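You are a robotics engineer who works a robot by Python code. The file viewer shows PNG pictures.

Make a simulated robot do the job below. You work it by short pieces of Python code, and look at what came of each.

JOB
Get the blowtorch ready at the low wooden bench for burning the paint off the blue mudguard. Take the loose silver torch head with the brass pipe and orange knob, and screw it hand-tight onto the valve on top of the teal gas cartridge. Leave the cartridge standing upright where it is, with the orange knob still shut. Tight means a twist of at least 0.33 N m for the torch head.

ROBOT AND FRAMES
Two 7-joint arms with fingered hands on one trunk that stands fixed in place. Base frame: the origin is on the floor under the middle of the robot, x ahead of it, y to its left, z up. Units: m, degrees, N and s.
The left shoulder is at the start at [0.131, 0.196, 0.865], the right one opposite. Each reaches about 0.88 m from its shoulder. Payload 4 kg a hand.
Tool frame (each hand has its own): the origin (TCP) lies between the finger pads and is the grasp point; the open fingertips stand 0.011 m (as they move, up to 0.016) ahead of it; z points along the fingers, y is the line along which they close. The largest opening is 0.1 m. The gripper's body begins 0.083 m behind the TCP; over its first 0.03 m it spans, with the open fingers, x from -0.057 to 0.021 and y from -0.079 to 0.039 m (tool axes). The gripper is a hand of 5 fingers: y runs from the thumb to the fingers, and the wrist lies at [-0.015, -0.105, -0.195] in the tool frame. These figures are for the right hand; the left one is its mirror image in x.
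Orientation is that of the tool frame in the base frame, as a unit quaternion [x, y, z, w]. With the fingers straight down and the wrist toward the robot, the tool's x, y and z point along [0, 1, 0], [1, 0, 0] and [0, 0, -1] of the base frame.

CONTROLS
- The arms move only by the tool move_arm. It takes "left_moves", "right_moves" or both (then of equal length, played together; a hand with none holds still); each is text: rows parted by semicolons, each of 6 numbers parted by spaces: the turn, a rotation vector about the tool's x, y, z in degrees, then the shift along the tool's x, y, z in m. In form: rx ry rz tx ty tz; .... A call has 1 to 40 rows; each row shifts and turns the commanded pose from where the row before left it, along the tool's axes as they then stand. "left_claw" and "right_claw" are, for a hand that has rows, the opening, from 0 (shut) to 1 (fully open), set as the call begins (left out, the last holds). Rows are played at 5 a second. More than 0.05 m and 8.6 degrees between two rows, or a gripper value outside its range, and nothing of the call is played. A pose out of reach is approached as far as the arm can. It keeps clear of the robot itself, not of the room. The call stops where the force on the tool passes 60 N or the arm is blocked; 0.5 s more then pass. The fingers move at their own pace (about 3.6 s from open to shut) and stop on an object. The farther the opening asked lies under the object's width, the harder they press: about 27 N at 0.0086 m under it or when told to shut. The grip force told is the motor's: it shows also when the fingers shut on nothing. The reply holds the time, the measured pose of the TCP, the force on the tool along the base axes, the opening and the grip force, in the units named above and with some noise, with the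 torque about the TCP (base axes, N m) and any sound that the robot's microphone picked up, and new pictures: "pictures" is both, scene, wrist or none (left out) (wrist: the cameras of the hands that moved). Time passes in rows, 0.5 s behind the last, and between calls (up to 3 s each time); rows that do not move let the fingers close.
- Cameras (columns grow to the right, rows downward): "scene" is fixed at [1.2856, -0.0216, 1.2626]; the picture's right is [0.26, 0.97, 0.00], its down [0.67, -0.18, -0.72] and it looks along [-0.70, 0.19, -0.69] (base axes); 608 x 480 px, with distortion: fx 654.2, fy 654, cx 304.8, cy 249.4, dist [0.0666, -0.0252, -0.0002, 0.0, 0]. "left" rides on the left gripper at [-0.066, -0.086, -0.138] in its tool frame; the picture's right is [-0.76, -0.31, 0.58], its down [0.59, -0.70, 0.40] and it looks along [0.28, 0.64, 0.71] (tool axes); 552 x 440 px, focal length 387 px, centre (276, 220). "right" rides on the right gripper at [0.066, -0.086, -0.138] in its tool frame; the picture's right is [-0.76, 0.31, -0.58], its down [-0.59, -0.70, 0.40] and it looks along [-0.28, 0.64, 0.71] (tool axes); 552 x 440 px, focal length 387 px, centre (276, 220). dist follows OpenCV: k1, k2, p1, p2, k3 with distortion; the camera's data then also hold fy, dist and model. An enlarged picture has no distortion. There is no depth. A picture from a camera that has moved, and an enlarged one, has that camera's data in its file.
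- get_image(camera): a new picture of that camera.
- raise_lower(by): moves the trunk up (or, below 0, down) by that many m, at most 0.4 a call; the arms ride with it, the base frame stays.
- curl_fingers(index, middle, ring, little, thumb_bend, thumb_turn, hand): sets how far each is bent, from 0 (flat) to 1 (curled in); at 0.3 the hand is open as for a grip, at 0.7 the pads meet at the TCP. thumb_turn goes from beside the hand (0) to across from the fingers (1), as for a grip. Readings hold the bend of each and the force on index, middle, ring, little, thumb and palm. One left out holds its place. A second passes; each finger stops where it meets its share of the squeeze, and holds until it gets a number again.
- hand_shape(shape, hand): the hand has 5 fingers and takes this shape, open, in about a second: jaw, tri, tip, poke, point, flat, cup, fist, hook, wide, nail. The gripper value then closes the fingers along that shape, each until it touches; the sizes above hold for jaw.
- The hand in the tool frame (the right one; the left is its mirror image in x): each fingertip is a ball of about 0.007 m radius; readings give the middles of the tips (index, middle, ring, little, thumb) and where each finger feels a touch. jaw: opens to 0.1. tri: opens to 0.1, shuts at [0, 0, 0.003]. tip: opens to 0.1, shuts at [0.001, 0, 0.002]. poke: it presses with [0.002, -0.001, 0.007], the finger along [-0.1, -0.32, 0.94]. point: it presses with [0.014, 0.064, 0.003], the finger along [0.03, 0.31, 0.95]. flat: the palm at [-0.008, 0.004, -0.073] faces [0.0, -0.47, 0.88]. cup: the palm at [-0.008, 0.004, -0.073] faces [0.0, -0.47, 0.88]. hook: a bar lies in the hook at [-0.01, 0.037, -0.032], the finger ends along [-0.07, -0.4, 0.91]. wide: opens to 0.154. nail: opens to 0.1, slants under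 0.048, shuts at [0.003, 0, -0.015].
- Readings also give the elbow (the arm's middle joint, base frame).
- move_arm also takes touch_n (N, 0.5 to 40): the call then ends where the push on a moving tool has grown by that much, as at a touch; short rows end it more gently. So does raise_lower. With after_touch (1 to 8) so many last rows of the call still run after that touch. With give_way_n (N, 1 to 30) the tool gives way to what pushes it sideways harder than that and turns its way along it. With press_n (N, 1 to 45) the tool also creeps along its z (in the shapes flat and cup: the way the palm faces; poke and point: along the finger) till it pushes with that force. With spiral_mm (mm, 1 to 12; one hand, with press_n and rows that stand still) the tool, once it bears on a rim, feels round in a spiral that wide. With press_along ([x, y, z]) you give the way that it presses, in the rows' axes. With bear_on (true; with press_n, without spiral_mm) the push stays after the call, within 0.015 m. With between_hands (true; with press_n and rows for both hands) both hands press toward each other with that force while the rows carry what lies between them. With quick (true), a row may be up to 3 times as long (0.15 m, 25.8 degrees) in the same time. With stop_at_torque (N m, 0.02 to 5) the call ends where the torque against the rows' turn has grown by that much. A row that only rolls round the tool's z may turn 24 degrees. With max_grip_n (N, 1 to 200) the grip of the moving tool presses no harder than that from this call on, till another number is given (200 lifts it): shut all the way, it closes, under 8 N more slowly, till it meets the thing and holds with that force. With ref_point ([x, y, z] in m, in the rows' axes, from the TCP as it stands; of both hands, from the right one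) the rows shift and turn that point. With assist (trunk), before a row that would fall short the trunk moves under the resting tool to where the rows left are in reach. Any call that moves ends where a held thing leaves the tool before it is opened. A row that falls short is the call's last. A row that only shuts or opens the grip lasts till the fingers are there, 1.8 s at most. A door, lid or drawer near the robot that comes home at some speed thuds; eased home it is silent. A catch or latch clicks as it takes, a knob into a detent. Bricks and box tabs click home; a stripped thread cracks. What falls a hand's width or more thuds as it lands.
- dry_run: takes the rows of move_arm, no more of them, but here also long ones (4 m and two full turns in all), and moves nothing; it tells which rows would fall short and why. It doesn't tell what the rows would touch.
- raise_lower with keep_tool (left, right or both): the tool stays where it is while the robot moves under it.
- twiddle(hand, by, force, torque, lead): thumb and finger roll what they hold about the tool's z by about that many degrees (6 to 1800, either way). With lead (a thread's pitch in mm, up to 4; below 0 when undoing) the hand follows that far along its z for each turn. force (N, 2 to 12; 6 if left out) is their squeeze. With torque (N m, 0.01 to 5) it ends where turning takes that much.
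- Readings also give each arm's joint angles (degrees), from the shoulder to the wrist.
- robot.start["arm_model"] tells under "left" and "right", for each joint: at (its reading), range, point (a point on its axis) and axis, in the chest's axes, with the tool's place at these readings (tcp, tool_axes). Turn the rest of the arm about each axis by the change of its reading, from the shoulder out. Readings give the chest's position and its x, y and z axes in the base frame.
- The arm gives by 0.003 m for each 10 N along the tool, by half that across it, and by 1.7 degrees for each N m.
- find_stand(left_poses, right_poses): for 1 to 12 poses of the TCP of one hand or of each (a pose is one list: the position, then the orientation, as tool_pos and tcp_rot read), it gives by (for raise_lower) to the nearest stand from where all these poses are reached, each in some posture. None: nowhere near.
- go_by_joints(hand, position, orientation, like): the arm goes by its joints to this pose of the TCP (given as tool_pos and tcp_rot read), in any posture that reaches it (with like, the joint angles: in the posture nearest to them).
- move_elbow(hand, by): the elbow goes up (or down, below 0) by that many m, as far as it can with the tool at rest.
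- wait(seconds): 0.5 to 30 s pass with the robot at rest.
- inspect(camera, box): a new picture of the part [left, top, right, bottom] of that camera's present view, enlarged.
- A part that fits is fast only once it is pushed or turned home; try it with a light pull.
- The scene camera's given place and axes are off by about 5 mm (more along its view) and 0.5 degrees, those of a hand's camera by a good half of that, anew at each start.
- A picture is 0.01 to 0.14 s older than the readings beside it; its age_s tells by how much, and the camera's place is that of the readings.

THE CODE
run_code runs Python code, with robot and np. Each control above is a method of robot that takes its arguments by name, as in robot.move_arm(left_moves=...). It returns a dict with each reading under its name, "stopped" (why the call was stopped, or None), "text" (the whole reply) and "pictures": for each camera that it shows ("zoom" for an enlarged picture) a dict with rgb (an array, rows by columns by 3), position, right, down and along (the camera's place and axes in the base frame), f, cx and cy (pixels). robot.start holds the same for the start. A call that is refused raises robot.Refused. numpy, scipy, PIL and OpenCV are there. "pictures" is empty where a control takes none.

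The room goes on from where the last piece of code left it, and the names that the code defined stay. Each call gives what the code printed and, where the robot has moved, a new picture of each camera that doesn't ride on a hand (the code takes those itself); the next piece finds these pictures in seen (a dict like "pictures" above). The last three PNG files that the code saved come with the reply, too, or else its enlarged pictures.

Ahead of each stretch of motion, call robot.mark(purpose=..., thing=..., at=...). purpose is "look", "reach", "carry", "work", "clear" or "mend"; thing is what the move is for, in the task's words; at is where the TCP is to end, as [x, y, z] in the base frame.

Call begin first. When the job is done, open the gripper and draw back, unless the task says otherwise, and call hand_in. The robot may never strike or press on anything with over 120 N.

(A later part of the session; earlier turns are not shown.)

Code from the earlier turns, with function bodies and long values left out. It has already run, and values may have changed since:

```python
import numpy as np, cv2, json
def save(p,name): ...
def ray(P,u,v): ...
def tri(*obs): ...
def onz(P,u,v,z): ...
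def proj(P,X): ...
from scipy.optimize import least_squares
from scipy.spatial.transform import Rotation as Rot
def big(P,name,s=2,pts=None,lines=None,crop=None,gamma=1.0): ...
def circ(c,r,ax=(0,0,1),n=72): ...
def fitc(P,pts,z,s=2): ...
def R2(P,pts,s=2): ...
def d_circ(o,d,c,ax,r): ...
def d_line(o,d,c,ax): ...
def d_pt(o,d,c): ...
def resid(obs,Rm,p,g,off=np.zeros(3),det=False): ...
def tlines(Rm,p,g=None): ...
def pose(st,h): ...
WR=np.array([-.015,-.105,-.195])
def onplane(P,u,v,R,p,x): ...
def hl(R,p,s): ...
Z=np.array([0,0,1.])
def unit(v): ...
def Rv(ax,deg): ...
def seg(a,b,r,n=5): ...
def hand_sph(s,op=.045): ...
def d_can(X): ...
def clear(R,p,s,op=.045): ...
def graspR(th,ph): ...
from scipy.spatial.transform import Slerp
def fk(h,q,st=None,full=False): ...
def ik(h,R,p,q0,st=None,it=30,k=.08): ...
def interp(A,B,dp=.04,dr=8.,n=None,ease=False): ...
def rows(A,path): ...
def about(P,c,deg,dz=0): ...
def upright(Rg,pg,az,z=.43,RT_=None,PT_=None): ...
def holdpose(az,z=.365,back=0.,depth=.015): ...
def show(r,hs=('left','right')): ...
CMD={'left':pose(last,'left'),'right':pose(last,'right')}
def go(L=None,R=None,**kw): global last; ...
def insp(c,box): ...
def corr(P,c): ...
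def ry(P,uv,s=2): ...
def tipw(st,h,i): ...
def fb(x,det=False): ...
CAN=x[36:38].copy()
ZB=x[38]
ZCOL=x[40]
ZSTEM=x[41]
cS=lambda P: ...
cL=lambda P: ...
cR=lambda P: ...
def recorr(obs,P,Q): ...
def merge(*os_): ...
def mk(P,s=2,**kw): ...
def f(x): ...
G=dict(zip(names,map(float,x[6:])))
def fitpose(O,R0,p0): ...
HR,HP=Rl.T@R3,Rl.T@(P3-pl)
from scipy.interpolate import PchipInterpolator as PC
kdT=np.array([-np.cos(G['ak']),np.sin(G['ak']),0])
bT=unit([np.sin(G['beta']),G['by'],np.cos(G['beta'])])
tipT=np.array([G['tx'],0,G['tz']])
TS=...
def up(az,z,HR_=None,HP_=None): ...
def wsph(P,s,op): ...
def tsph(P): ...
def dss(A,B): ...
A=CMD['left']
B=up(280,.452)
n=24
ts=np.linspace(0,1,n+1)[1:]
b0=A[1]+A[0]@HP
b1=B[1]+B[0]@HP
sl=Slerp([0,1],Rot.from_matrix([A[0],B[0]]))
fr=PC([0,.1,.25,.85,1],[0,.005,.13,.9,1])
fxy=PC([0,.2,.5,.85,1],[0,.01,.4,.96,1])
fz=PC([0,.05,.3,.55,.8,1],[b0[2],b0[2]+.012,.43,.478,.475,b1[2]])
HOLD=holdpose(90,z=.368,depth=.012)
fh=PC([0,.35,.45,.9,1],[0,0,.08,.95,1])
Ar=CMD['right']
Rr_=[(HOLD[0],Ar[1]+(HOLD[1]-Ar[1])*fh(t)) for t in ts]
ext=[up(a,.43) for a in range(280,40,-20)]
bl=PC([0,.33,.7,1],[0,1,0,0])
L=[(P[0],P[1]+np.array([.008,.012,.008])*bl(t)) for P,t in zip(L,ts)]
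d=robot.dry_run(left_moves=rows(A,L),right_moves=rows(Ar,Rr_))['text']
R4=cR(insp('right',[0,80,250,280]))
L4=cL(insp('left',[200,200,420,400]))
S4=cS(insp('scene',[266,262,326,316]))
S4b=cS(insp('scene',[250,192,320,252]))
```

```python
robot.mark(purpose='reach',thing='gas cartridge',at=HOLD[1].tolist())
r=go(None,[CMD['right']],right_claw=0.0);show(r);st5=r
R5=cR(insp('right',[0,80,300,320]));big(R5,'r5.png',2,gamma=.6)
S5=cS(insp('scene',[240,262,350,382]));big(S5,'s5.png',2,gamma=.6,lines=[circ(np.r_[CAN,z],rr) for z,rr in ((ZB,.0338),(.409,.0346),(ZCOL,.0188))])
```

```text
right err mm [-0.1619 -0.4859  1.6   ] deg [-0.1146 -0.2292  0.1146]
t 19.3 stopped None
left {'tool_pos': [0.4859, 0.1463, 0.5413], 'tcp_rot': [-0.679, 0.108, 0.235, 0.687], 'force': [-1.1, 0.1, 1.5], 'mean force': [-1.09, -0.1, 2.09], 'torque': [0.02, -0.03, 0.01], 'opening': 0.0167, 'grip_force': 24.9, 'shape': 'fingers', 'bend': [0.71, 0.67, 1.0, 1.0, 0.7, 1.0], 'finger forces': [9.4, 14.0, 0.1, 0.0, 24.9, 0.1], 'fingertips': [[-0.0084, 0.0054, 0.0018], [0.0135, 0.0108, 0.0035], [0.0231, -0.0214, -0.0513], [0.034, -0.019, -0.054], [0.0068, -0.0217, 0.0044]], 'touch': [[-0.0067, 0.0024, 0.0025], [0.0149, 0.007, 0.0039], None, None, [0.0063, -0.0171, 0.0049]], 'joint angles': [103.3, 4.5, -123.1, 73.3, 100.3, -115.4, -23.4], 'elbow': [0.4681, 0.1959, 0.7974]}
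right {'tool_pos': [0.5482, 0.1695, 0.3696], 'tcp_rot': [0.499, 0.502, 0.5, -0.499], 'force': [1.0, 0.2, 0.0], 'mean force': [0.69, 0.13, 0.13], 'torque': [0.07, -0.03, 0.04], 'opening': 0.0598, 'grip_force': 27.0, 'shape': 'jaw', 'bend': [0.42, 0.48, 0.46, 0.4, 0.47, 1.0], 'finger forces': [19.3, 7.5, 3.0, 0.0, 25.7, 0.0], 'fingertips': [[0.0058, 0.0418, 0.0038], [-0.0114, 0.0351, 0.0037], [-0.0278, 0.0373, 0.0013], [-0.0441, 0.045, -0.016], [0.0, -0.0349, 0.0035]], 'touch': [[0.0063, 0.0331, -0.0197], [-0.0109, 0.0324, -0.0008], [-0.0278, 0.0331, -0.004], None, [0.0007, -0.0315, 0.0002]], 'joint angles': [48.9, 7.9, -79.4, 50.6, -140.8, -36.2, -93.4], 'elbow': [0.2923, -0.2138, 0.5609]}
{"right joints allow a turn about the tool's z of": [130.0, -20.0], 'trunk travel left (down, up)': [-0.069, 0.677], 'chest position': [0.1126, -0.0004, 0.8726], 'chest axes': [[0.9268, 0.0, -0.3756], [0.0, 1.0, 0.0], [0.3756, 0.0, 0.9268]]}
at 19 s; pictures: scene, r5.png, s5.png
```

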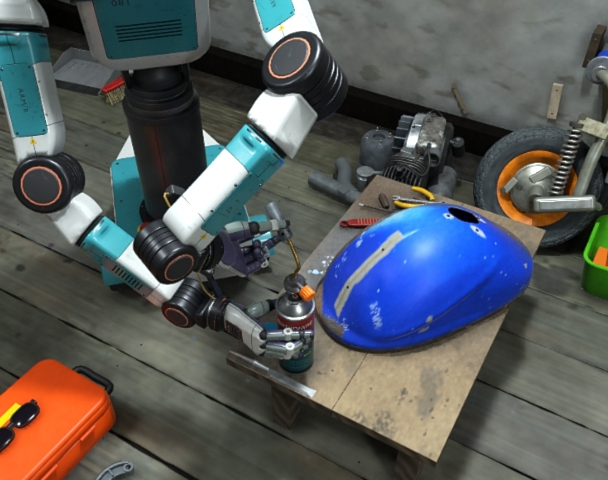

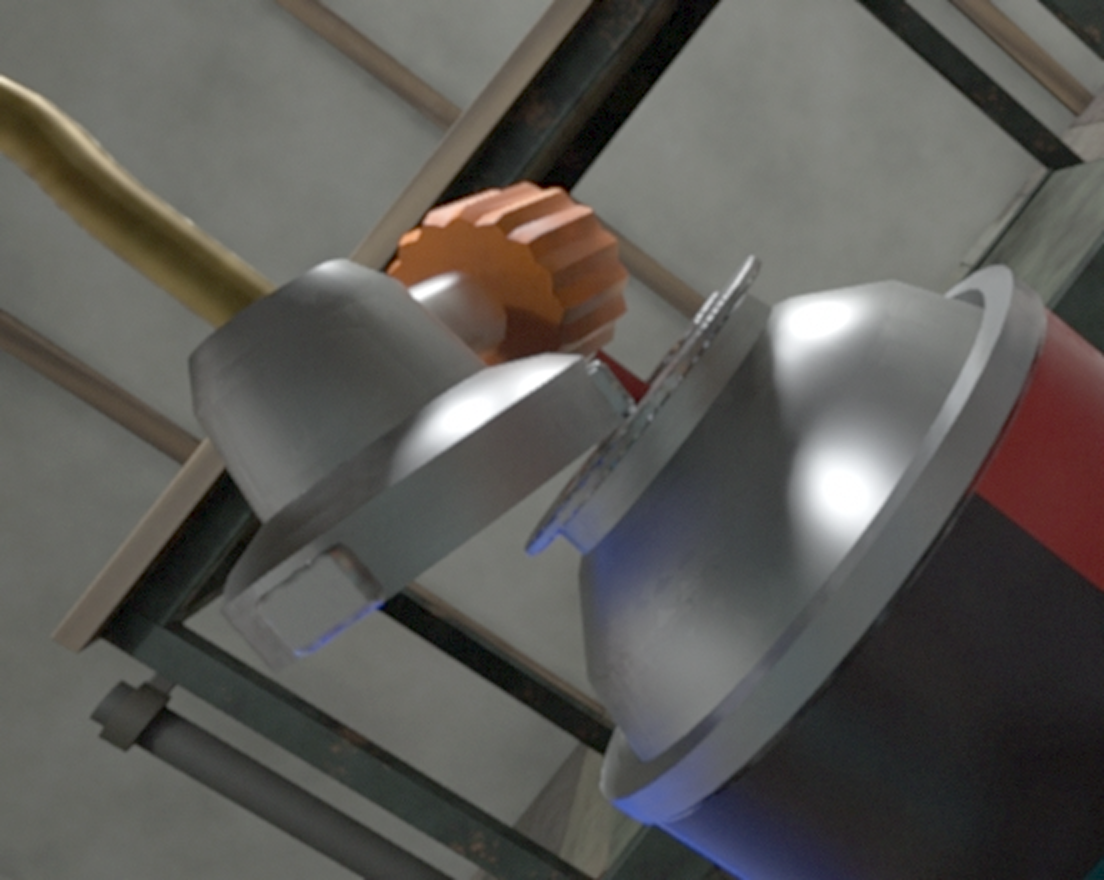

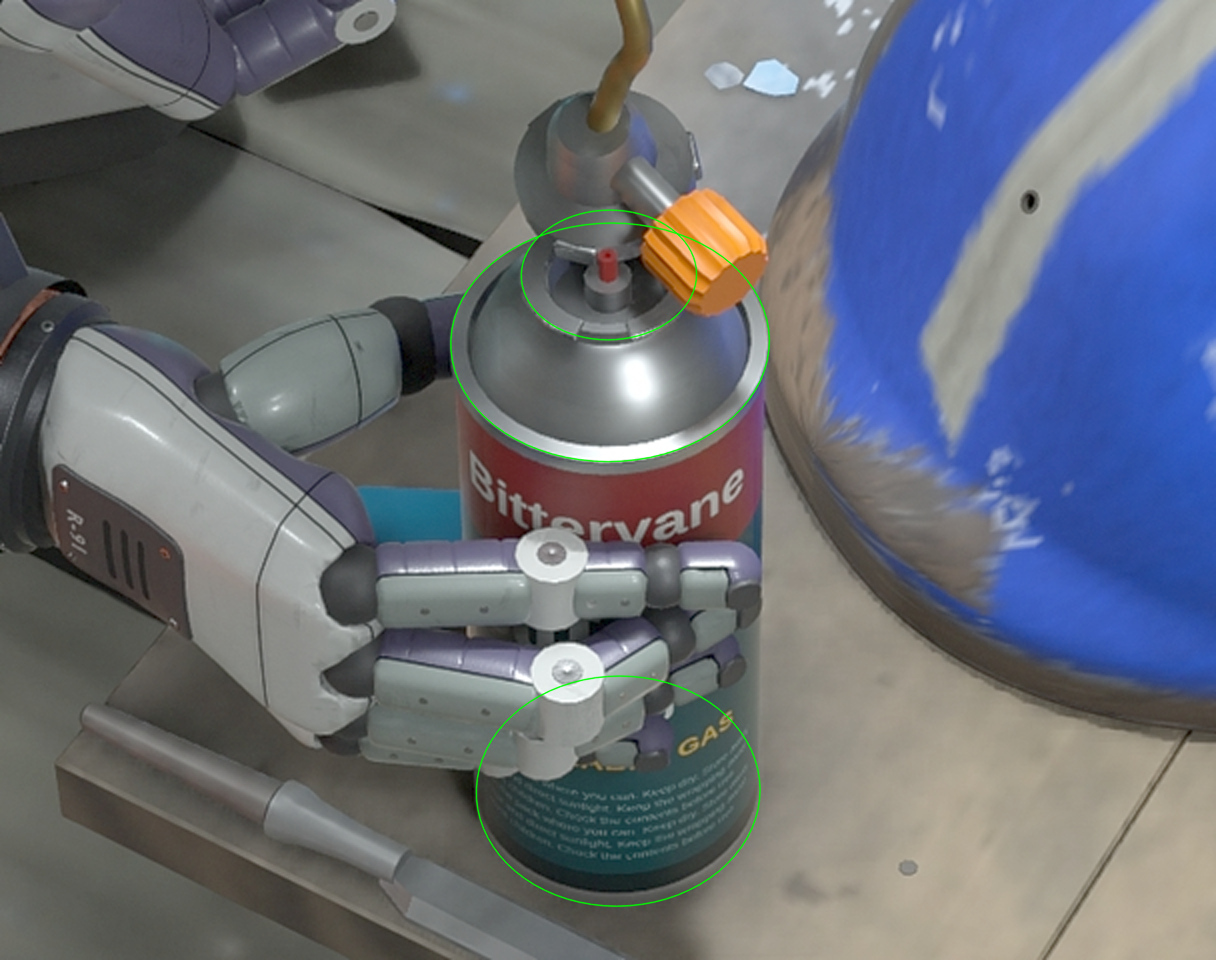

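```python
RRIM,RCOL,ZRIM=.0346,.0188,.409
def regcam(P,obs,stem=None,pri=(.003,.002)):
    def f(c):
        Q=corr(P,c);o=[d_circ(*ry(Q,uv),np.r_[CAN,z],Z,rr)/.0002 for (z,rr),pts in obs for uv in pts]
        if stem: o+=list(d_pt(*ry(Q,stem),np.r_[CAN,ZSTEM])/.0001)
        return np.r_[o,c[:3]/pri[0],c[3:]/pri[1]]
    r=least_squares(f,np.zeros(6),x_scale=.001,loss='soft_l1');print('reg',r.x,np.round(r.fun[:-6],1));return corr(P,r.x)
R5c=regcam(R5,[((ZCOL-.0005,RCOL),[(754,256),(528,553)]),((ZRIM,RRIM),[(1000,265),(1015,290),(985,385),(935,468),(830,600),(700,733),(640,785),(606,800),(603,760),(960,283)])])
def like(P,Q):
    D=dict(P);D.update({k:Q[k] for k in('position','right','down','along')});return D
O5=merge(mk(R5c,b0=[(278,672),(630,414),(450,553)],b1=[(222,610),(300,560),(400,493),(500,420),(585,357)],n=[(263,522),(484,365),(370,450)],t=[(188,360),(335,258)]),
 mk(S4,b1=[(385,370),(400,445),(440,505),(600,545),(700,218),(760,280),(405,300)],n=[(470,395),(520,443),(580,457),(699,330)],t=[(474,280),(510,332),(560,344),(620,320),(642,270),(500,222)],stem=[(620,436),(675,495),(690,365),(745,422)]),
 mk(L4,tip=[(745,231),(720,270),(735,335),(785,425),(842,464),(866,420),(845,335),(795,258)],mid=[(362,428),(344,470),(350,530),(375,583)],bur=[(570,319),(700,254),(560,585),(800,485)]))
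Rl,pl=pose(st5,'left');Q=Rv(Rl[:,2],18);g=pl+Rl@np.array([0,-.008,.003])
R5_,P5=fitpose(O5,Q@Rl@HR,g+Q@(pl+Rl@HP-g));print(R5_,P5,'tilt',np.degrees(np.arccos(R5_[2,2])))
HR0,HP0=HR,HP;HR,HP=Rl.T@R5_,Rl.T@(P5-pl);print(np.degrees(Rot.from_matrix(HR@HR0.T).as_rotvec()),HP,'tip',HP+HR@tipT,'rear',HP+HR@(tipT-.0625*bT))
big(R5c,'r5.png',2,gamma=.6,lines=tlines(R5_,P5));big(S4,'s4.png',2,gamma=.6,lines=tlines(R5_,P5));big(S4b,'s4b.png',2,gamma=.6,lines=tlines(R5_,P5))
```

```text
reg [-0.0004  0.001  -0.004  -0.0006  0.0012 -0.0005] [-0.3 -1.9  0.5 -0.  -3.5 -3.3  0.   3.5  2.7  0.1 -0.4 -0.5]
cost 1.51 max 0.7
[[-0.9735  0.0037  0.2288]
 [-0.042  -0.9858 -0.1626]
 [ 0.2249 -0.1679  0.9598]] [0.5267 0.1634 0.4352] tilt 16.30206889113066
[14.0328  3.8437 11.9032] [0.088  0.0739 0.0041] tip [-0.0352 -0.0142 -0.0004] rear [ 0.0255 -0.0009  0.0063]
at 19 s; pictures: r5.png, s4.png, s4b.png
```

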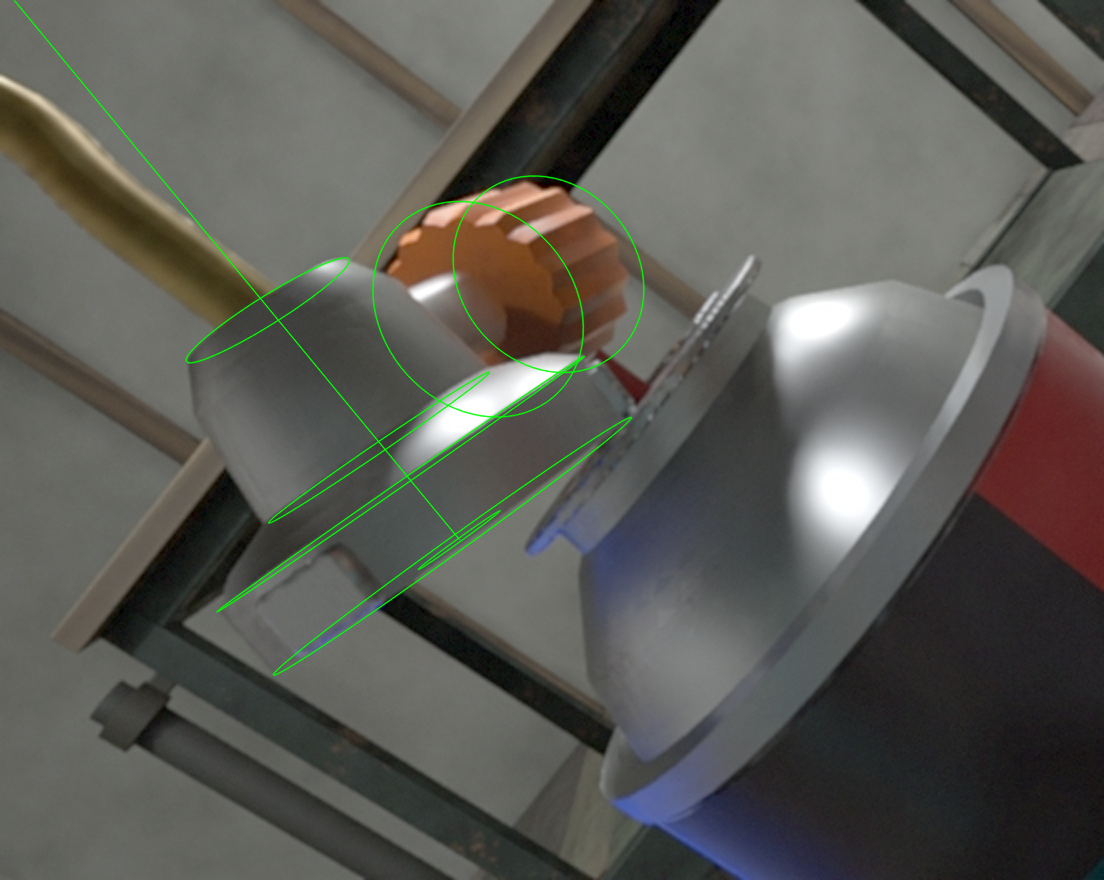

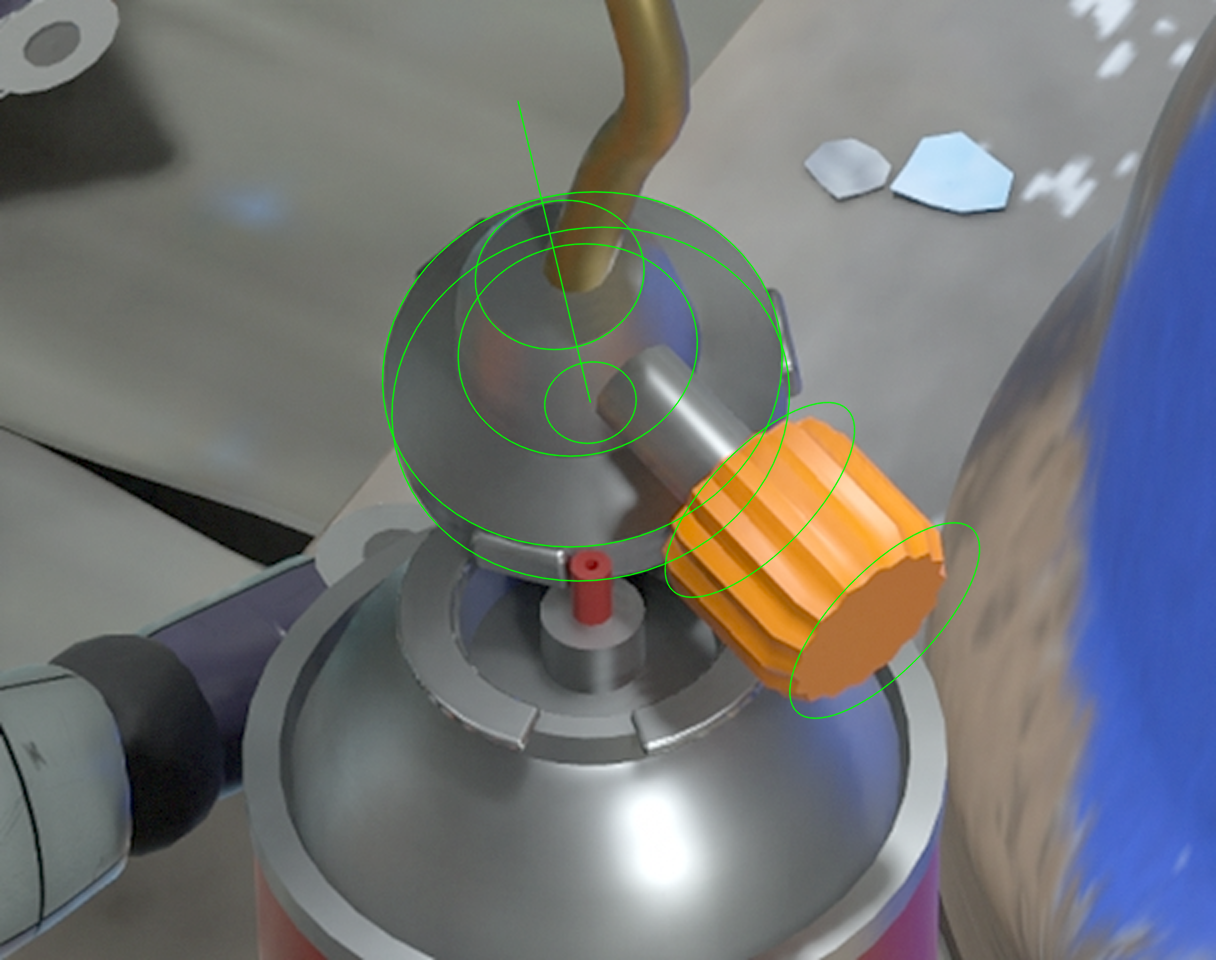

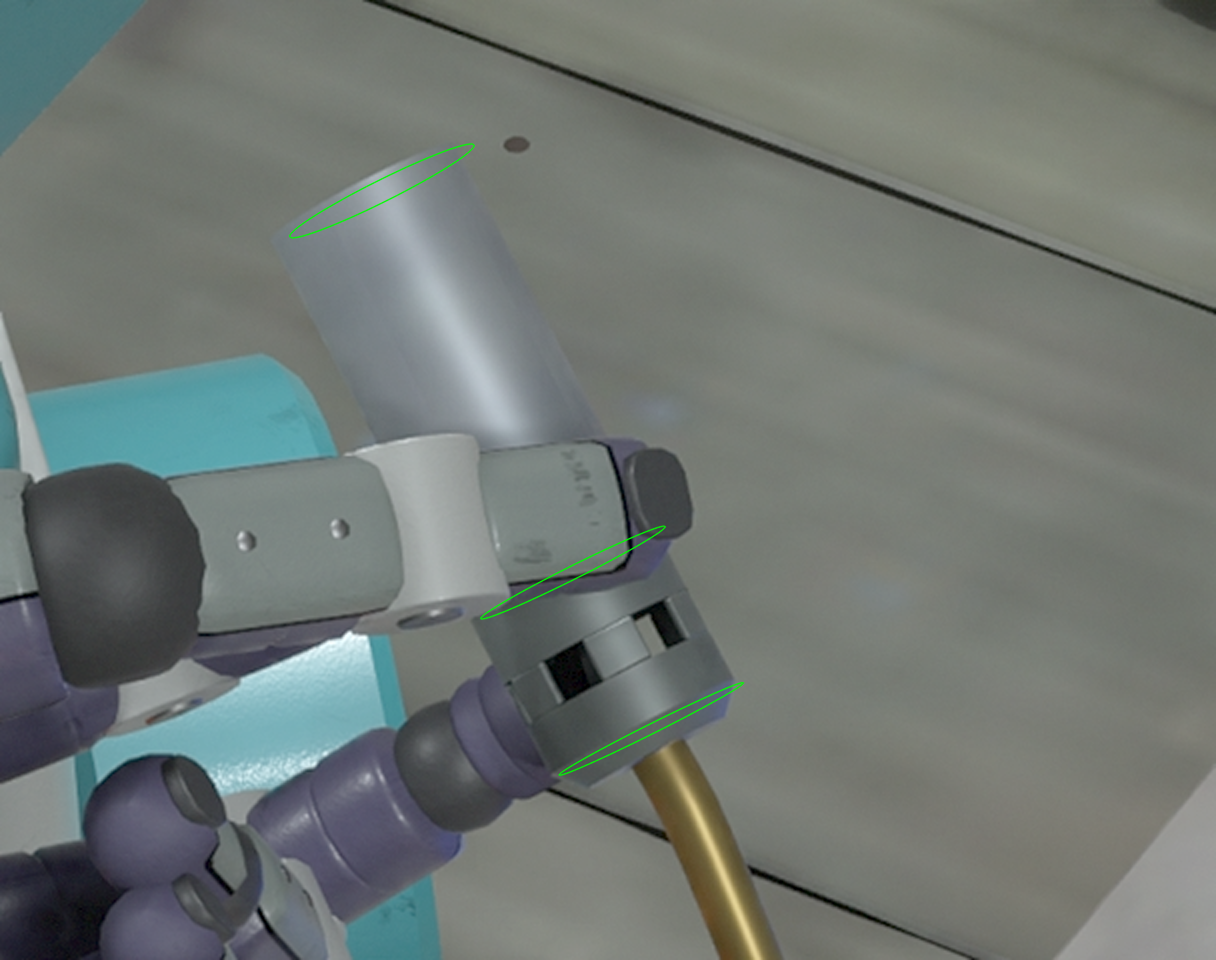

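```python
CMD['left']=pose(st5,'left');CMD['right']=pose(st5,'right')
A=CMD['left']
def basepath(A,B,n,fr,fxy,dzs):
    b0=A[1]+A[0]@HP;b1=B[1]+B[0]@HP;sl=Slerp([0,1],Rot.from_matrix([A[0],B[0]]));L=[]
    for t in np.linspace(0,1,n+1)[1:]:
        R=sl(float(np.clip(fr(t),0,1))).as_matrix();b=np.r_[(b0+(b1-b0)*fxy(t))[:2],b0[2]+(b1[2]-b0[2])*dzs(t)];L.append((R,b-R@HP))
    return L
w=A[1]+A[0]@(WR*[-1,1,1]);print(np.degrees(np.arctan2(w[1]-CAN[1],w[0]-CAN[0]))%360,w)
for az in (280,270,260):
    B=up(az,.452);L=basepath(A,B,8,PC([0,.25,1],[0,.12,1]),PC([0,.35,1],[0,0,1]),PC([0,.5,1],[0,.9,1]))
    ext=[up(a,.43) for a in range(az,40,-10)]
    print(az,B[1]+B[0]@(WR*[-1,1,1]),round(dss(wsph(up(az,.43),-1,.04),wsph(HOLD,1,.067)),3),robot.dry_run(left_moves=rows(A,L+ext))['text'].split('\n')[0])
```

```text
279.526420162211 [ 0.5815 -0.0395  0.6163]
280 [ 0.5779 -0.0093  0.6713] 0.071 every row is in reach
270 [ 0.5484 -0.0119  0.6713] 0.072 every row is in reach
260 [ 0.5189 -0.0093  0.6713] 0.076 every row is in reach
at 19 s; pictures: scene
```

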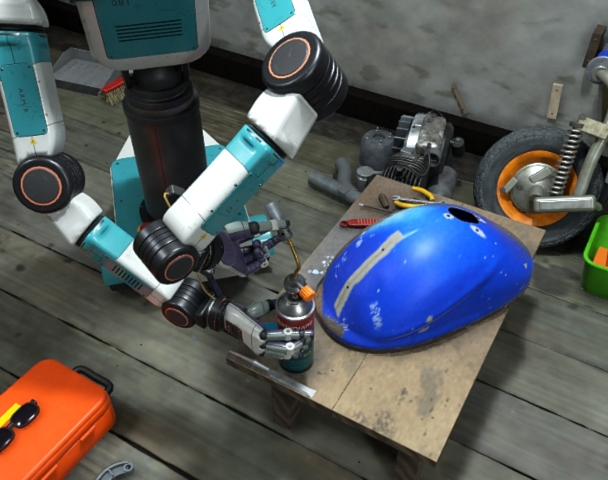

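```python
for az in (330,315,300,290):
    B=up(az,.452);L=basepath(A,B,10,PC([0,.25,1],[0,.12,1]),PC([0,.35,1],[0,0,1]),PC([0,.5,1],[0,.9,1]))
    azs=list(range(az,-40,-15));ext=[up(a,.43) for a in azs]
    print(az,azs,robot.dry_run(left_moves=rows(A,L+ext))['text'].split('\n')[0])
    q=st5['left_joint angles']
    for P in L: q,e=ik('left',*P,q)
    print(np.round(q),e)
```

```text
330 [330, 315, 300, 285, 270, 255, 240, 225, 210, 195, 180, 165, 150, 135, 120, 105, 90, 75, 60, 45, 30, 15, 0, -15, -30] every row is in reach
[ 102.   14. -110.   57.  119. -106.    9.] 4.481602649030328e-06
315 [315, 300, 285, 270, 255, 240, 225, 210, 195, 180, 165, 150, 135, 120, 105, 90, 75, 60, 45, 30, 15, 0, -15, -30] every row is in reach
[ 105.   13. -114.   64.  115. -106.    2.] 3.097201054148802e-06
300 [300, 285, 270, 255, 240, 225, 210, 195, 180, 165, 150, 135, 120, 105, 90, 75, 60, 45, 30, 15, 0, -15, -30] every row is in reach
[ 107.   12. -117.   72.  110. -105.   -4.] 2.2460880976741348e-06
290 [290, 275, 260, 245, 230, 215, 200, 185, 170, 155, 140, 125, 110, 95, 80, 65, 50, 35, 20, 5, -10, -25] every row is in reach
[ 109.   12. -120.   78.  106. -105.   -7.] 1.9033467814131401e-06
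at 19 s; pictures: scene
```

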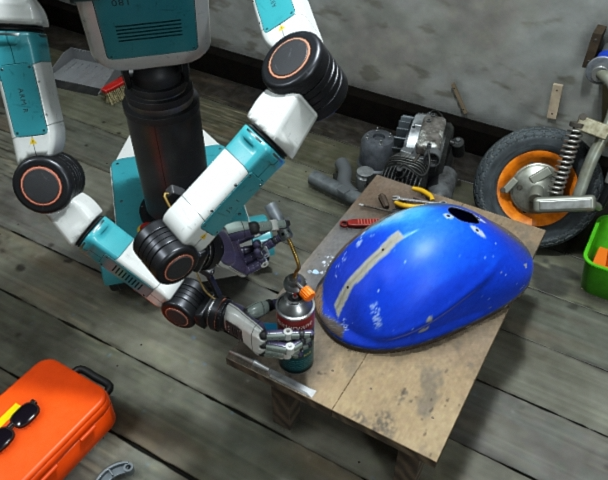

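```python
B=up(280,.450);L=basepath(A,B,8,PC([0,.25,1],[0,.12,1]),PC([0,.35,1],[0,0,1]),PC([0,.4,.7,1],[0,1.0,1.15,1]))
robot.mark(purpose='mend',thing='torch head',at=B[1].tolist())
r=go(L);show(r);st6=r
def views(st,tag):
    Rl,pl=pose(st,'left');Ls=tlines(Rl@HR,pl+Rl@HP)
    Rv_=like(insp('right',[0,60,300,300]),R5c);Lv=cL(insp('left',[200,200,420,400]));Sv=cS(insp('scene',[266,262,326,316]))
    can=[circ(np.r_[CAN,z],rr) for z,rr in ((ZRIM,RRIM),(ZSTEM,.002))]
    big(Rv_,'r.png',2,gamma=.6,lines=can);big(Lv,'l.png',2,gamma=.6,lines=Ls);big(Sv,'s.png',2,gamma=.6,lines=can)
    return Rv_,Lv,Sv
R6,L6,S6=views(r,6)
```

```text
left err mm [ 0.9138 -0.0951 -1.1713] deg [-0.1076  0.0358 -0.151 ]
t 21.3 stopped None
left {'tool_pos': [0.4855, 0.1493, 0.5441], 'tcp_rot': [0.758, 0.0, -0.185, -0.626], 'force': [-0.3, 0.2, -0.5], 'torque': [0.02, 0.02, 0.04], 'opening': 0.0167, 'grip_force': 24.6, 'shape': 'fingers', 'bend': [0.71, 0.67, 1.0, 1.0, 0.7, 1.0], 'finger forces': [9.2, 15.6, 0.0, 0.0, 24.1, 0.1], 'fingertips': [[-0.0084, 0.0054, 0.0018], [0.0135, 0.0108, 0.0035], [0.0231, -0.0214, -0.0513], [0.034, -0.019, -0.054], [0.0068, -0.0217, 0.0044]], 'touch': [[-0.0073, 0.0022, 0.0027], [0.0142, 0.0066, 0.0043], None, None, [0.0054, -0.0156, 0.0054]], 'joint angles': [107.7, 12.7, -118.1, 84.4, 98.3, -106.1, -10.7], 'elbow': [0.4712, 0.2456, 0.8246]}
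right {'tool_pos': [0.5479, 0.1695, 0.3697], 'tcp_rot': [0.499, 0.502, 0.501, -0.498], 'force': [1.4, 0.5, 1.0], 'torque': [0.06, -0.09, -0.02], 'opening': 0.0579, 'grip_force': 27.0, 'shape': 'jaw', 'bend': [0.43, 0.48, 0.47, 0.45, 0.48, 1.0], 'finger forces': [19.5, 6.6, 2.9, 0.7, 26.9, 0.0], 'fingertips': [[0.0063, 0.041, 0.0038], [-0.0112, 0.0345, 0.0038], [-0.0285, 0.0352, 0.0012], [-0.0418, 0.041, -0.0147], [0.0004, -0.0357, 0.0026]], 'touch': [[0.0071, 0.0319, -0.0176], [-0.0117, 0.0314, -0.0005], [-0.0286, 0.0319, -0.0034], [-0.0442, 0.0298, -0.0252], [-0.0009, -0.032, -0.0001]], 'joint angles': [48.8, 8.0, -79.2, 50.8, -140.7, -36.1, -93.7], 'elbow': [0.2896, -0.216, 0.5613]}
{"left joints allow a turn about the tool's z of": [50.0, -100.0], 'trunk travel left (down, up)': [-0.069, 0.677], 'chest position': [0.1127, -0.0005, 0.8726], 'chest axes': [[0.9267, 0.0001, -0.3758], [0.0, 1.0, 0.0001], [0.3758, -0.0001, 0.9267]]}
at 21 s; pictures: scene, r.png, l.png, s.png
```

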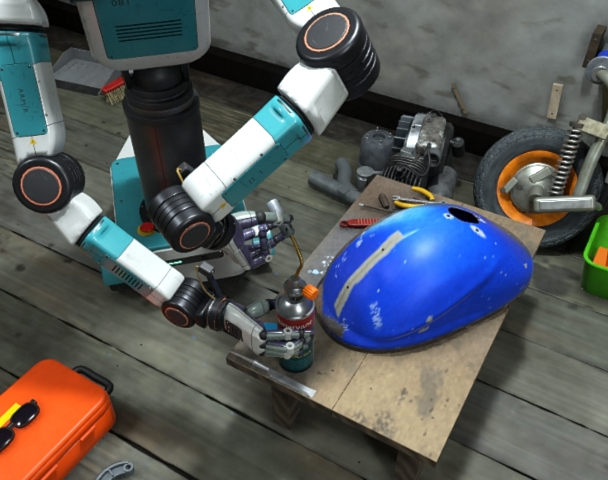

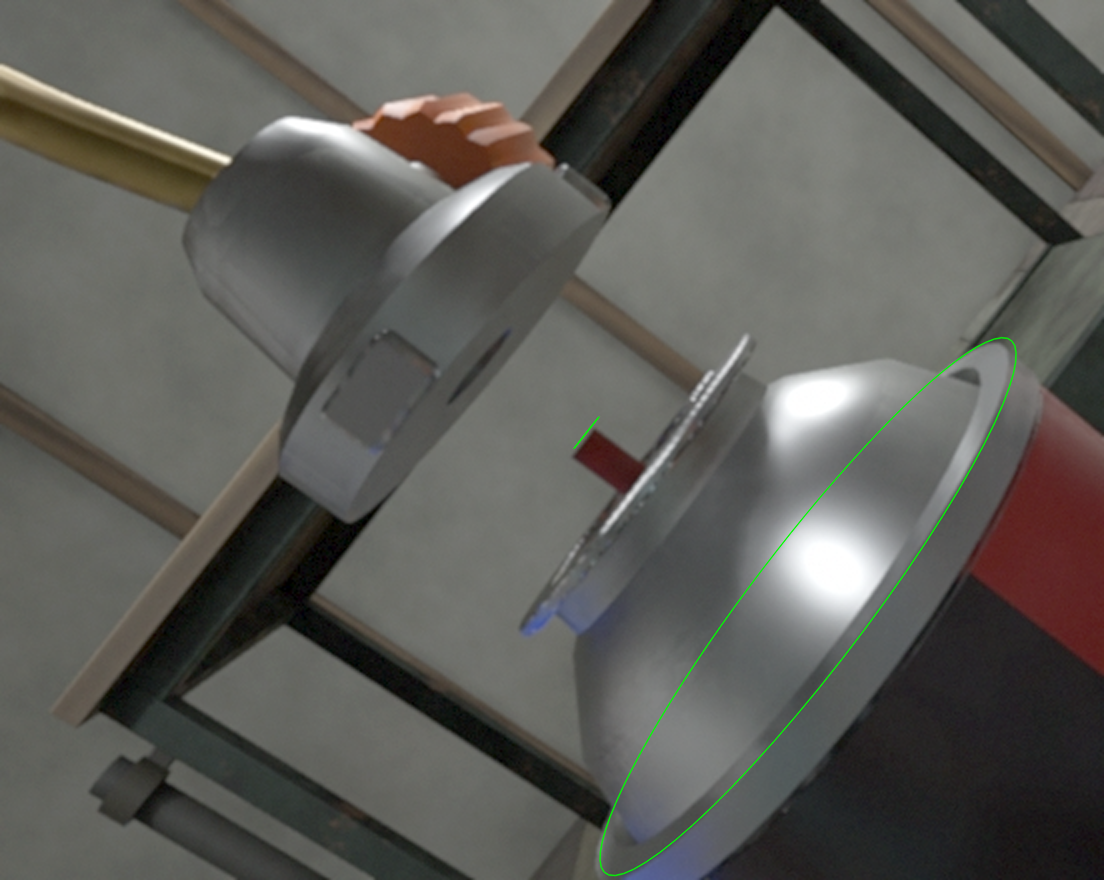

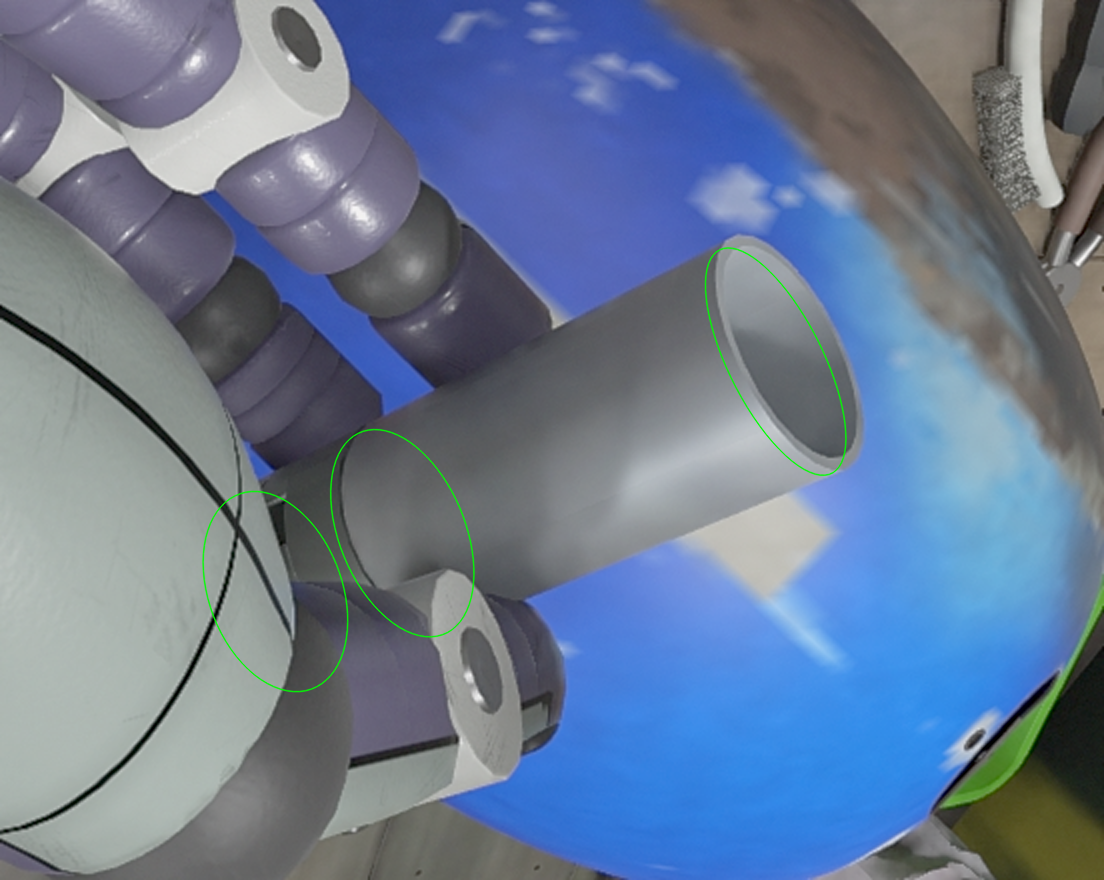

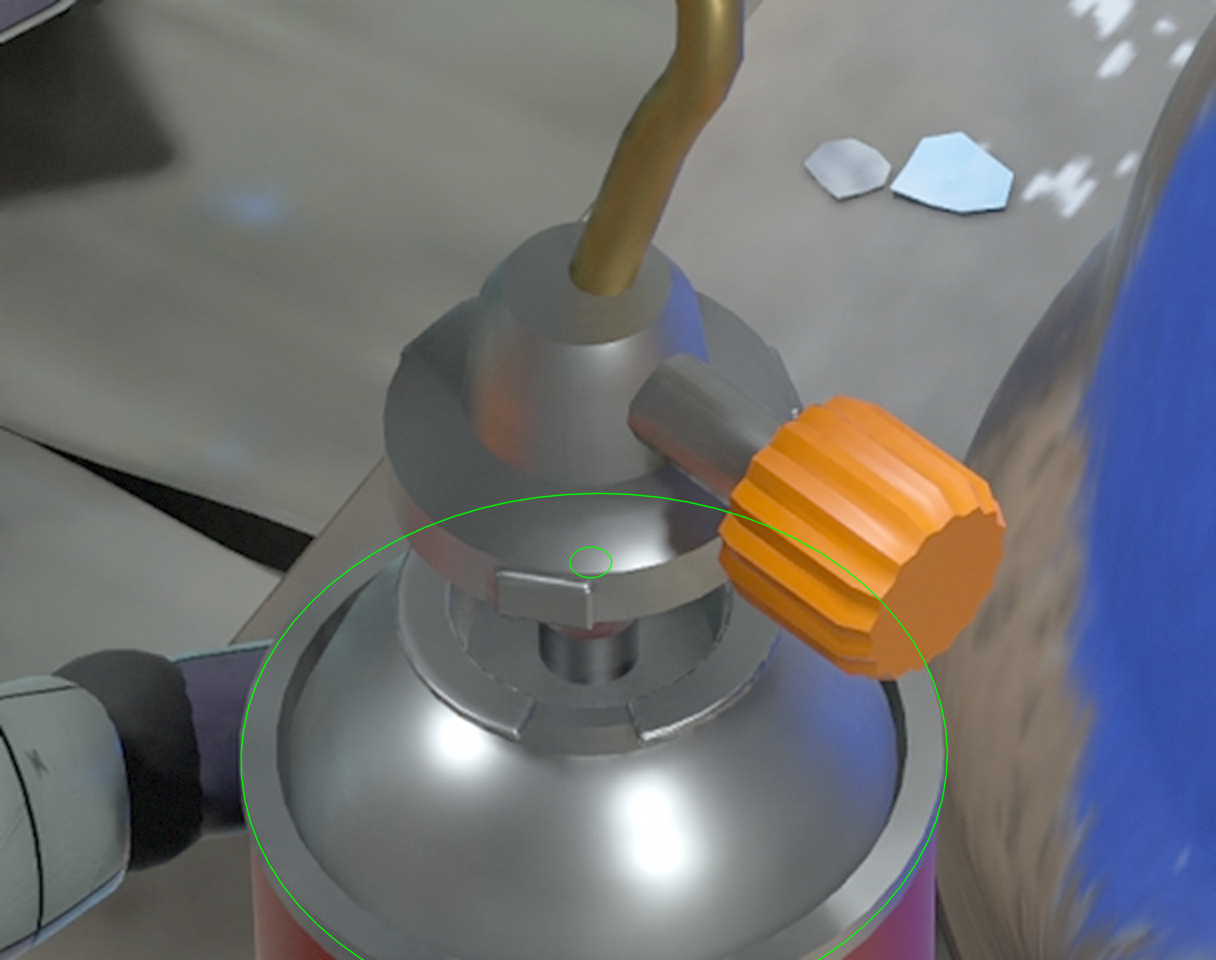

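```python
CAN0=CAN.copy()
c_a=fitc(S6,[(398,610),(415,670),(470,722),(520,741),(640,746),(700,725),(760,675),(408,560)],ZCOL-.0003);c_b=fitc(S4,[(398,615),(420,685),(475,731),(522,750),(645,755),(705,735),(750,700),(412,560)],ZCOL-.0003)
print(c_a,c_b,CAN)
dn=(onz(S6,520/2,739/2,ZCOL)+onz(S6,640/2,743/2,ZCOL)-onz(S4,523/2,748/2,ZCOL)-onz(S4,645/2,752/2,ZCOL))/2;print(dn)
CAN=CAN0+dn[:2]
R6c=regcam(R6,[((ZCOL-.0005,RCOL),[(750,334),(522,634)]),((ZRIM,RRIM),[(1000,341),(600,858),(960,360)])],stem=(582,442))
O6=merge(mk(R6c,b0=[(347,522),(603,210),(575,275),(400,485),(440,445),(380,455),(540,262)],b1=[(279,474),(283,430),(360,360),(440,255),(500,190),(545,165)],n=[(293,378),(455,190),(370,262)],t=[(184,240),(285,117)],hole=[(479,367)]),
 mk(S6,b1=[(384,425),(400,490),(450,543),(630,573),(690,555),(440,317),(740,316)],n=[(470,405),(510,463),(590,486),(650,473)],t=[(502,280),(530,330),(590,344),(650,322),(671,280),(545,230)],stem=[(650,447),(715,495),(720,369),(780,407)]),
 mk(L6,tip=[(742,236),(716,275),(731,340),(781,430),(838,469),(862,425),(841,340),(791,263)],mid=[(360,430),(341,472),(347,532),(372,583)],bur=[(570,321),(700,256),(560,588),(800,488)]))
Rl,pl=pose(st6,'left')
R6_,P6=fitpose(O6,Rl@HR,pl+Rl@HP);print(R6_,P6,'off mm',(P6[:2]-CAN)*1000,'tilt',np.degrees(R6_[:2,2]))
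O6b={k:v for k,v in O6.items() if k not in('tip','mid','bur')};Rb_,Pb_=fitpose(O6b,R6_,P6);print(Pb_,(Pb_[:2]-CAN)*1000,np.degrees(Rb_[:2,2]))
big(R6c,'r.png',2,gamma=.6,lines=tlines(R6_,P6)+[circ(np.r_[CAN,ZCOL],RCOL),np.array([np.r_[CAN,.4],np.r_[CAN,.5]])]);big(S6,'s.png',2,gamma=.6,lines=tlines(R6_,P6)+[circ(np.r_[CAN,ZCOL],RCOL),np.array([np.r_[CAN,.4],np.r_[CAN,.5]])])
```

```text
(array([0.5481, 0.158 , 0.0187]), np.float64(0.00010815066596287295)) (array([0.549 , 0.1581, 0.019 ]), np.float64(0.00014549072225782111)) [0.5484 0.158 ]
[-0.0012 -0.0001  0.    ]
reg [-0.0009 -0.0003  0.0065 -0.0004 -0.0001  0.0006] [-1.2 -0.3 -0.6  0.3 -0.5  0.3 -0.2  0.9]
cost 3.18 max 1.06
[[-0.9902  0.1396  0.006 ]
 [-0.1396 -0.9902 -0.0071]
 [ 0.0049 -0.0078  1.    ]] [0.5475 0.1584 0.4481] off mm [0.3052 0.4769] tilt [ 0.3422 -0.4047]
cost 2.01 max 1.3
[0.5474 0.1583 0.4481] [0.2524 0.4028] [ 1.1448 -0.2425]
at 21 s; pictures: r.png, s.png
```

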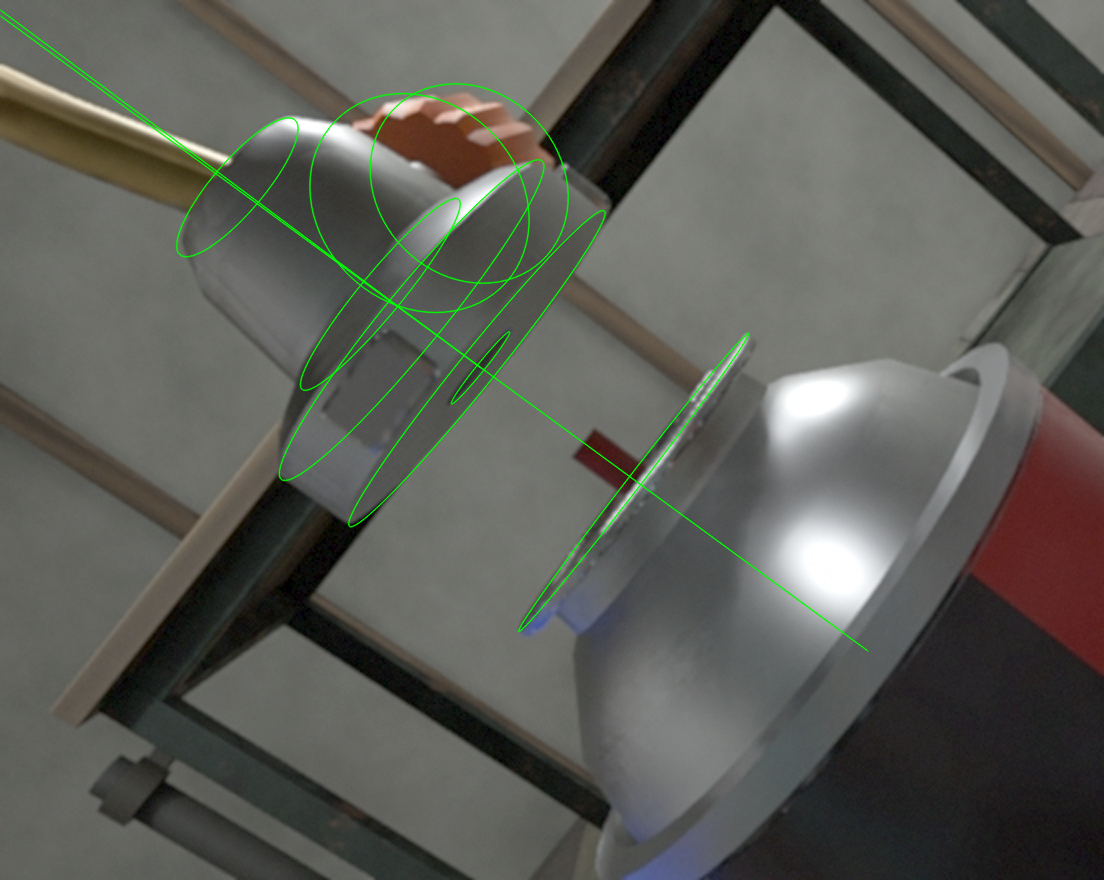

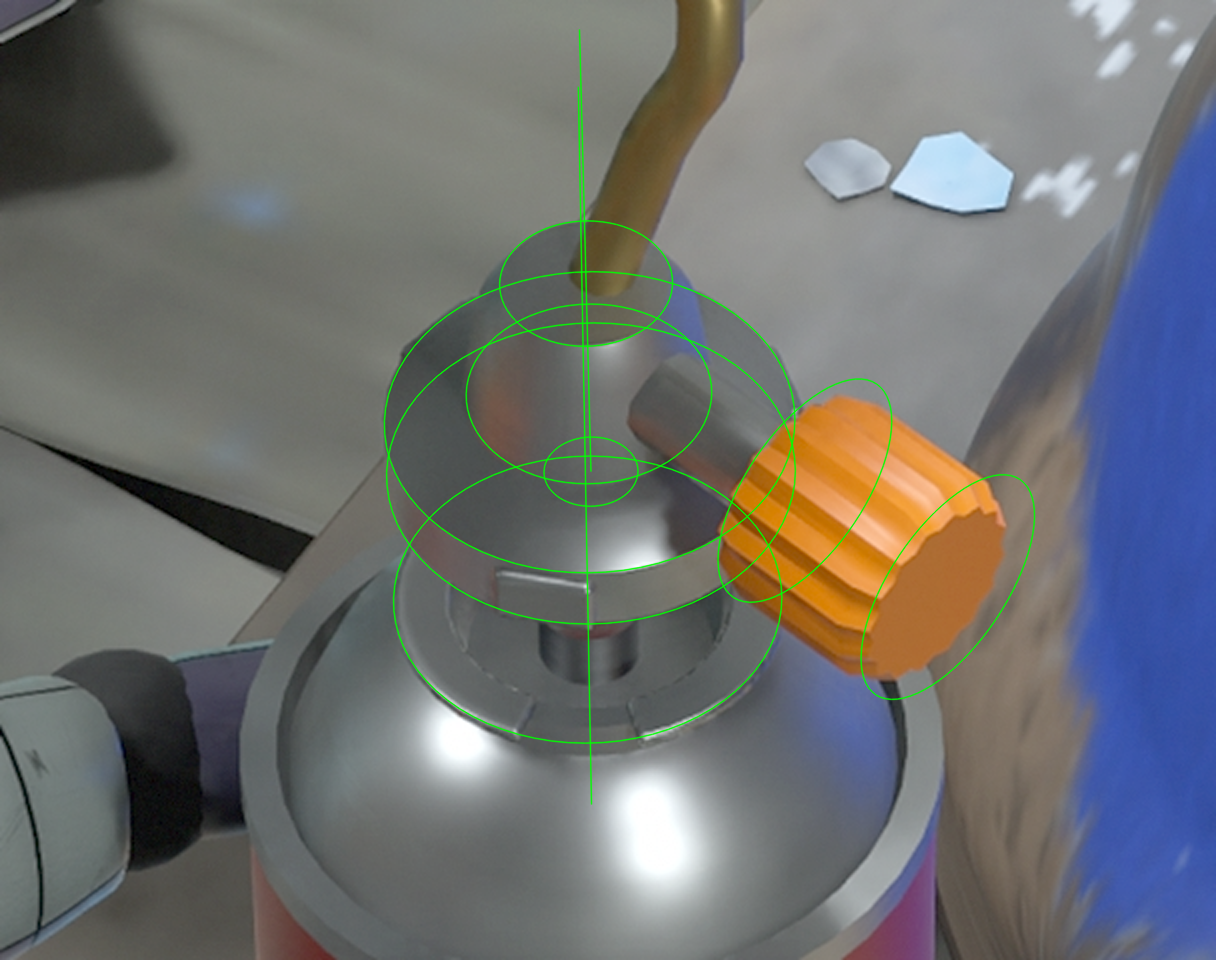

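```python
HR,HP=Rl.T@R6_,Rl.T@(P6-pl);CMD['left']=pose(st6,'left');A=CMD['left']
def azof(P): w=P[1]+P[0]@(WR*[-1,1,1]);return np.degrees(np.arctan2(w[1]-CAN[1],w[0]-CAN[0]))%360
def tstate(r):
    R,p=pose(r,'left');b=p+R@HP;print('base off mm',(b[:2]-CAN)*1000,'z',round(b[2],4),'tilt',np.degrees((R@HR)[:2,2]),'az',round(azof((R,p)),1))
az0=azof(A);print(az0)
L=[up(az0,z) for z in (.4455,.442,.439,.4365,.4345,.433,.4318,.4308,.4298,.4288,.4278,.4268)]
robot.mark(purpose='carry',thing='torch head',at=up(az0,.43)[1].tolist())
r=go(L,touch_n=3);show(r);st7=r;tstate(r)
R7,L7,S7=views(r,7)
```

```text
280.5911552662957
left err mm [-0.5941  1.4174  5.9147] deg [-0.1199  0.0242  0.2956]
t 23.9 stopped stopped in row 10 (left hand): the force on the tool changed by as much as was asked; the commanded pose now lies on the row's line, as far along as the tool got
left {'tool_pos': [0.4841, 0.1504, 0.5284], 'tcp_rot': [0.761, 0.006, -0.187, -0.621], 'force': [0.3, 0.3, 0.2], 'torque': [-0.03, -0.03, -0.01], 'opening': 0.0165, 'grip_force': 24.1, 'shape': 'fingers', 'bend': [0.71, 0.66, 1.0, 1.0, 0.7, 1.0], 'finger forces': [9.8, 14.6, 0.0, 0.0, 24.0, 0.1], 'fingertips': [[-0.0084, 0.0054, 0.0018], [0.014, 0.0114, 0.0047], [0.0231, -0.0214, -0.0513], [0.034, -0.019, -0.054], [0.0068, -0.0217, 0.0044]], 'touch': [[-0.0068, 0.0024, 0.0031], [0.0149, 0.0072, 0.0036], None, None, [0.0062, -0.0157, 0.0052]], 'joint angles': [106.5, 12.4, -119.3, 83.1, 97.7, -103.9, -11.0], 'elbow': [0.469, 0.2426, 0.8201]}
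right {'tool_pos': [0.5476, 0.1697, 0.3697], 'tcp_rot': [0.5, 0.502, 0.499, -0.499], 'force': [-0.4, 0.1, 1.3], 'torque': [0.04, -0.04, 0.0], 'opening': 0.0571, 'grip_force': 27.2, 'shape': 'jaw', 'bend': [0.43, 0.49, 0.48, 0.47, 0.49, 1.0], 'finger forces': [19.3, 6.0, 2.7, 0.6, 27.1, 0.0], 'fingertips': [[0.0063, 0.041, 0.0038], [-0.0112, 0.0345, 0.0038], [-0.0278, 0.0355, 0.0012], [-0.0423, 0.0385, -0.0142], [0.0006, -0.0363, 0.0033]], 'touch': [[0.0074, 0.0319, -0.0181], [-0.0107, 0.0304, 0.0002], [-0.0286, 0.0307, -0.0036], [-0.0421, 0.032, -0.0224], [0.0011, -0.0331, -0.0012]], 'joint angles': [48.8, 8.0, -79.2, 51.0, -140.7, -36.0, -93.7], 'elbow': [0.2908, -0.2136, 0.5625]}
{"left joints allow a turn about the tool's z of": [50.0, -100.0], 'trunk travel left (down, up)': [-0.07, 0.677], 'chest position': [0.1126, -0.0004, 0.8726], 'chest axes': [[0.9268, 0.0, -0.3756], [0.0, 1.0, 0.0], [0.3756, 0.0, 0.9268]], 'stopped in row 10 (left hand)': "the force on the tool changed by as much as was asked; the commanded pose now lies on the row's line, as far along as the tool got"}
base off mm [-0.6809  1.5391] z 0.4327 tilt [0.0239 0.1199] az 280.8
at 24 s; pictures: scene, r.png, l.png, s.png
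```

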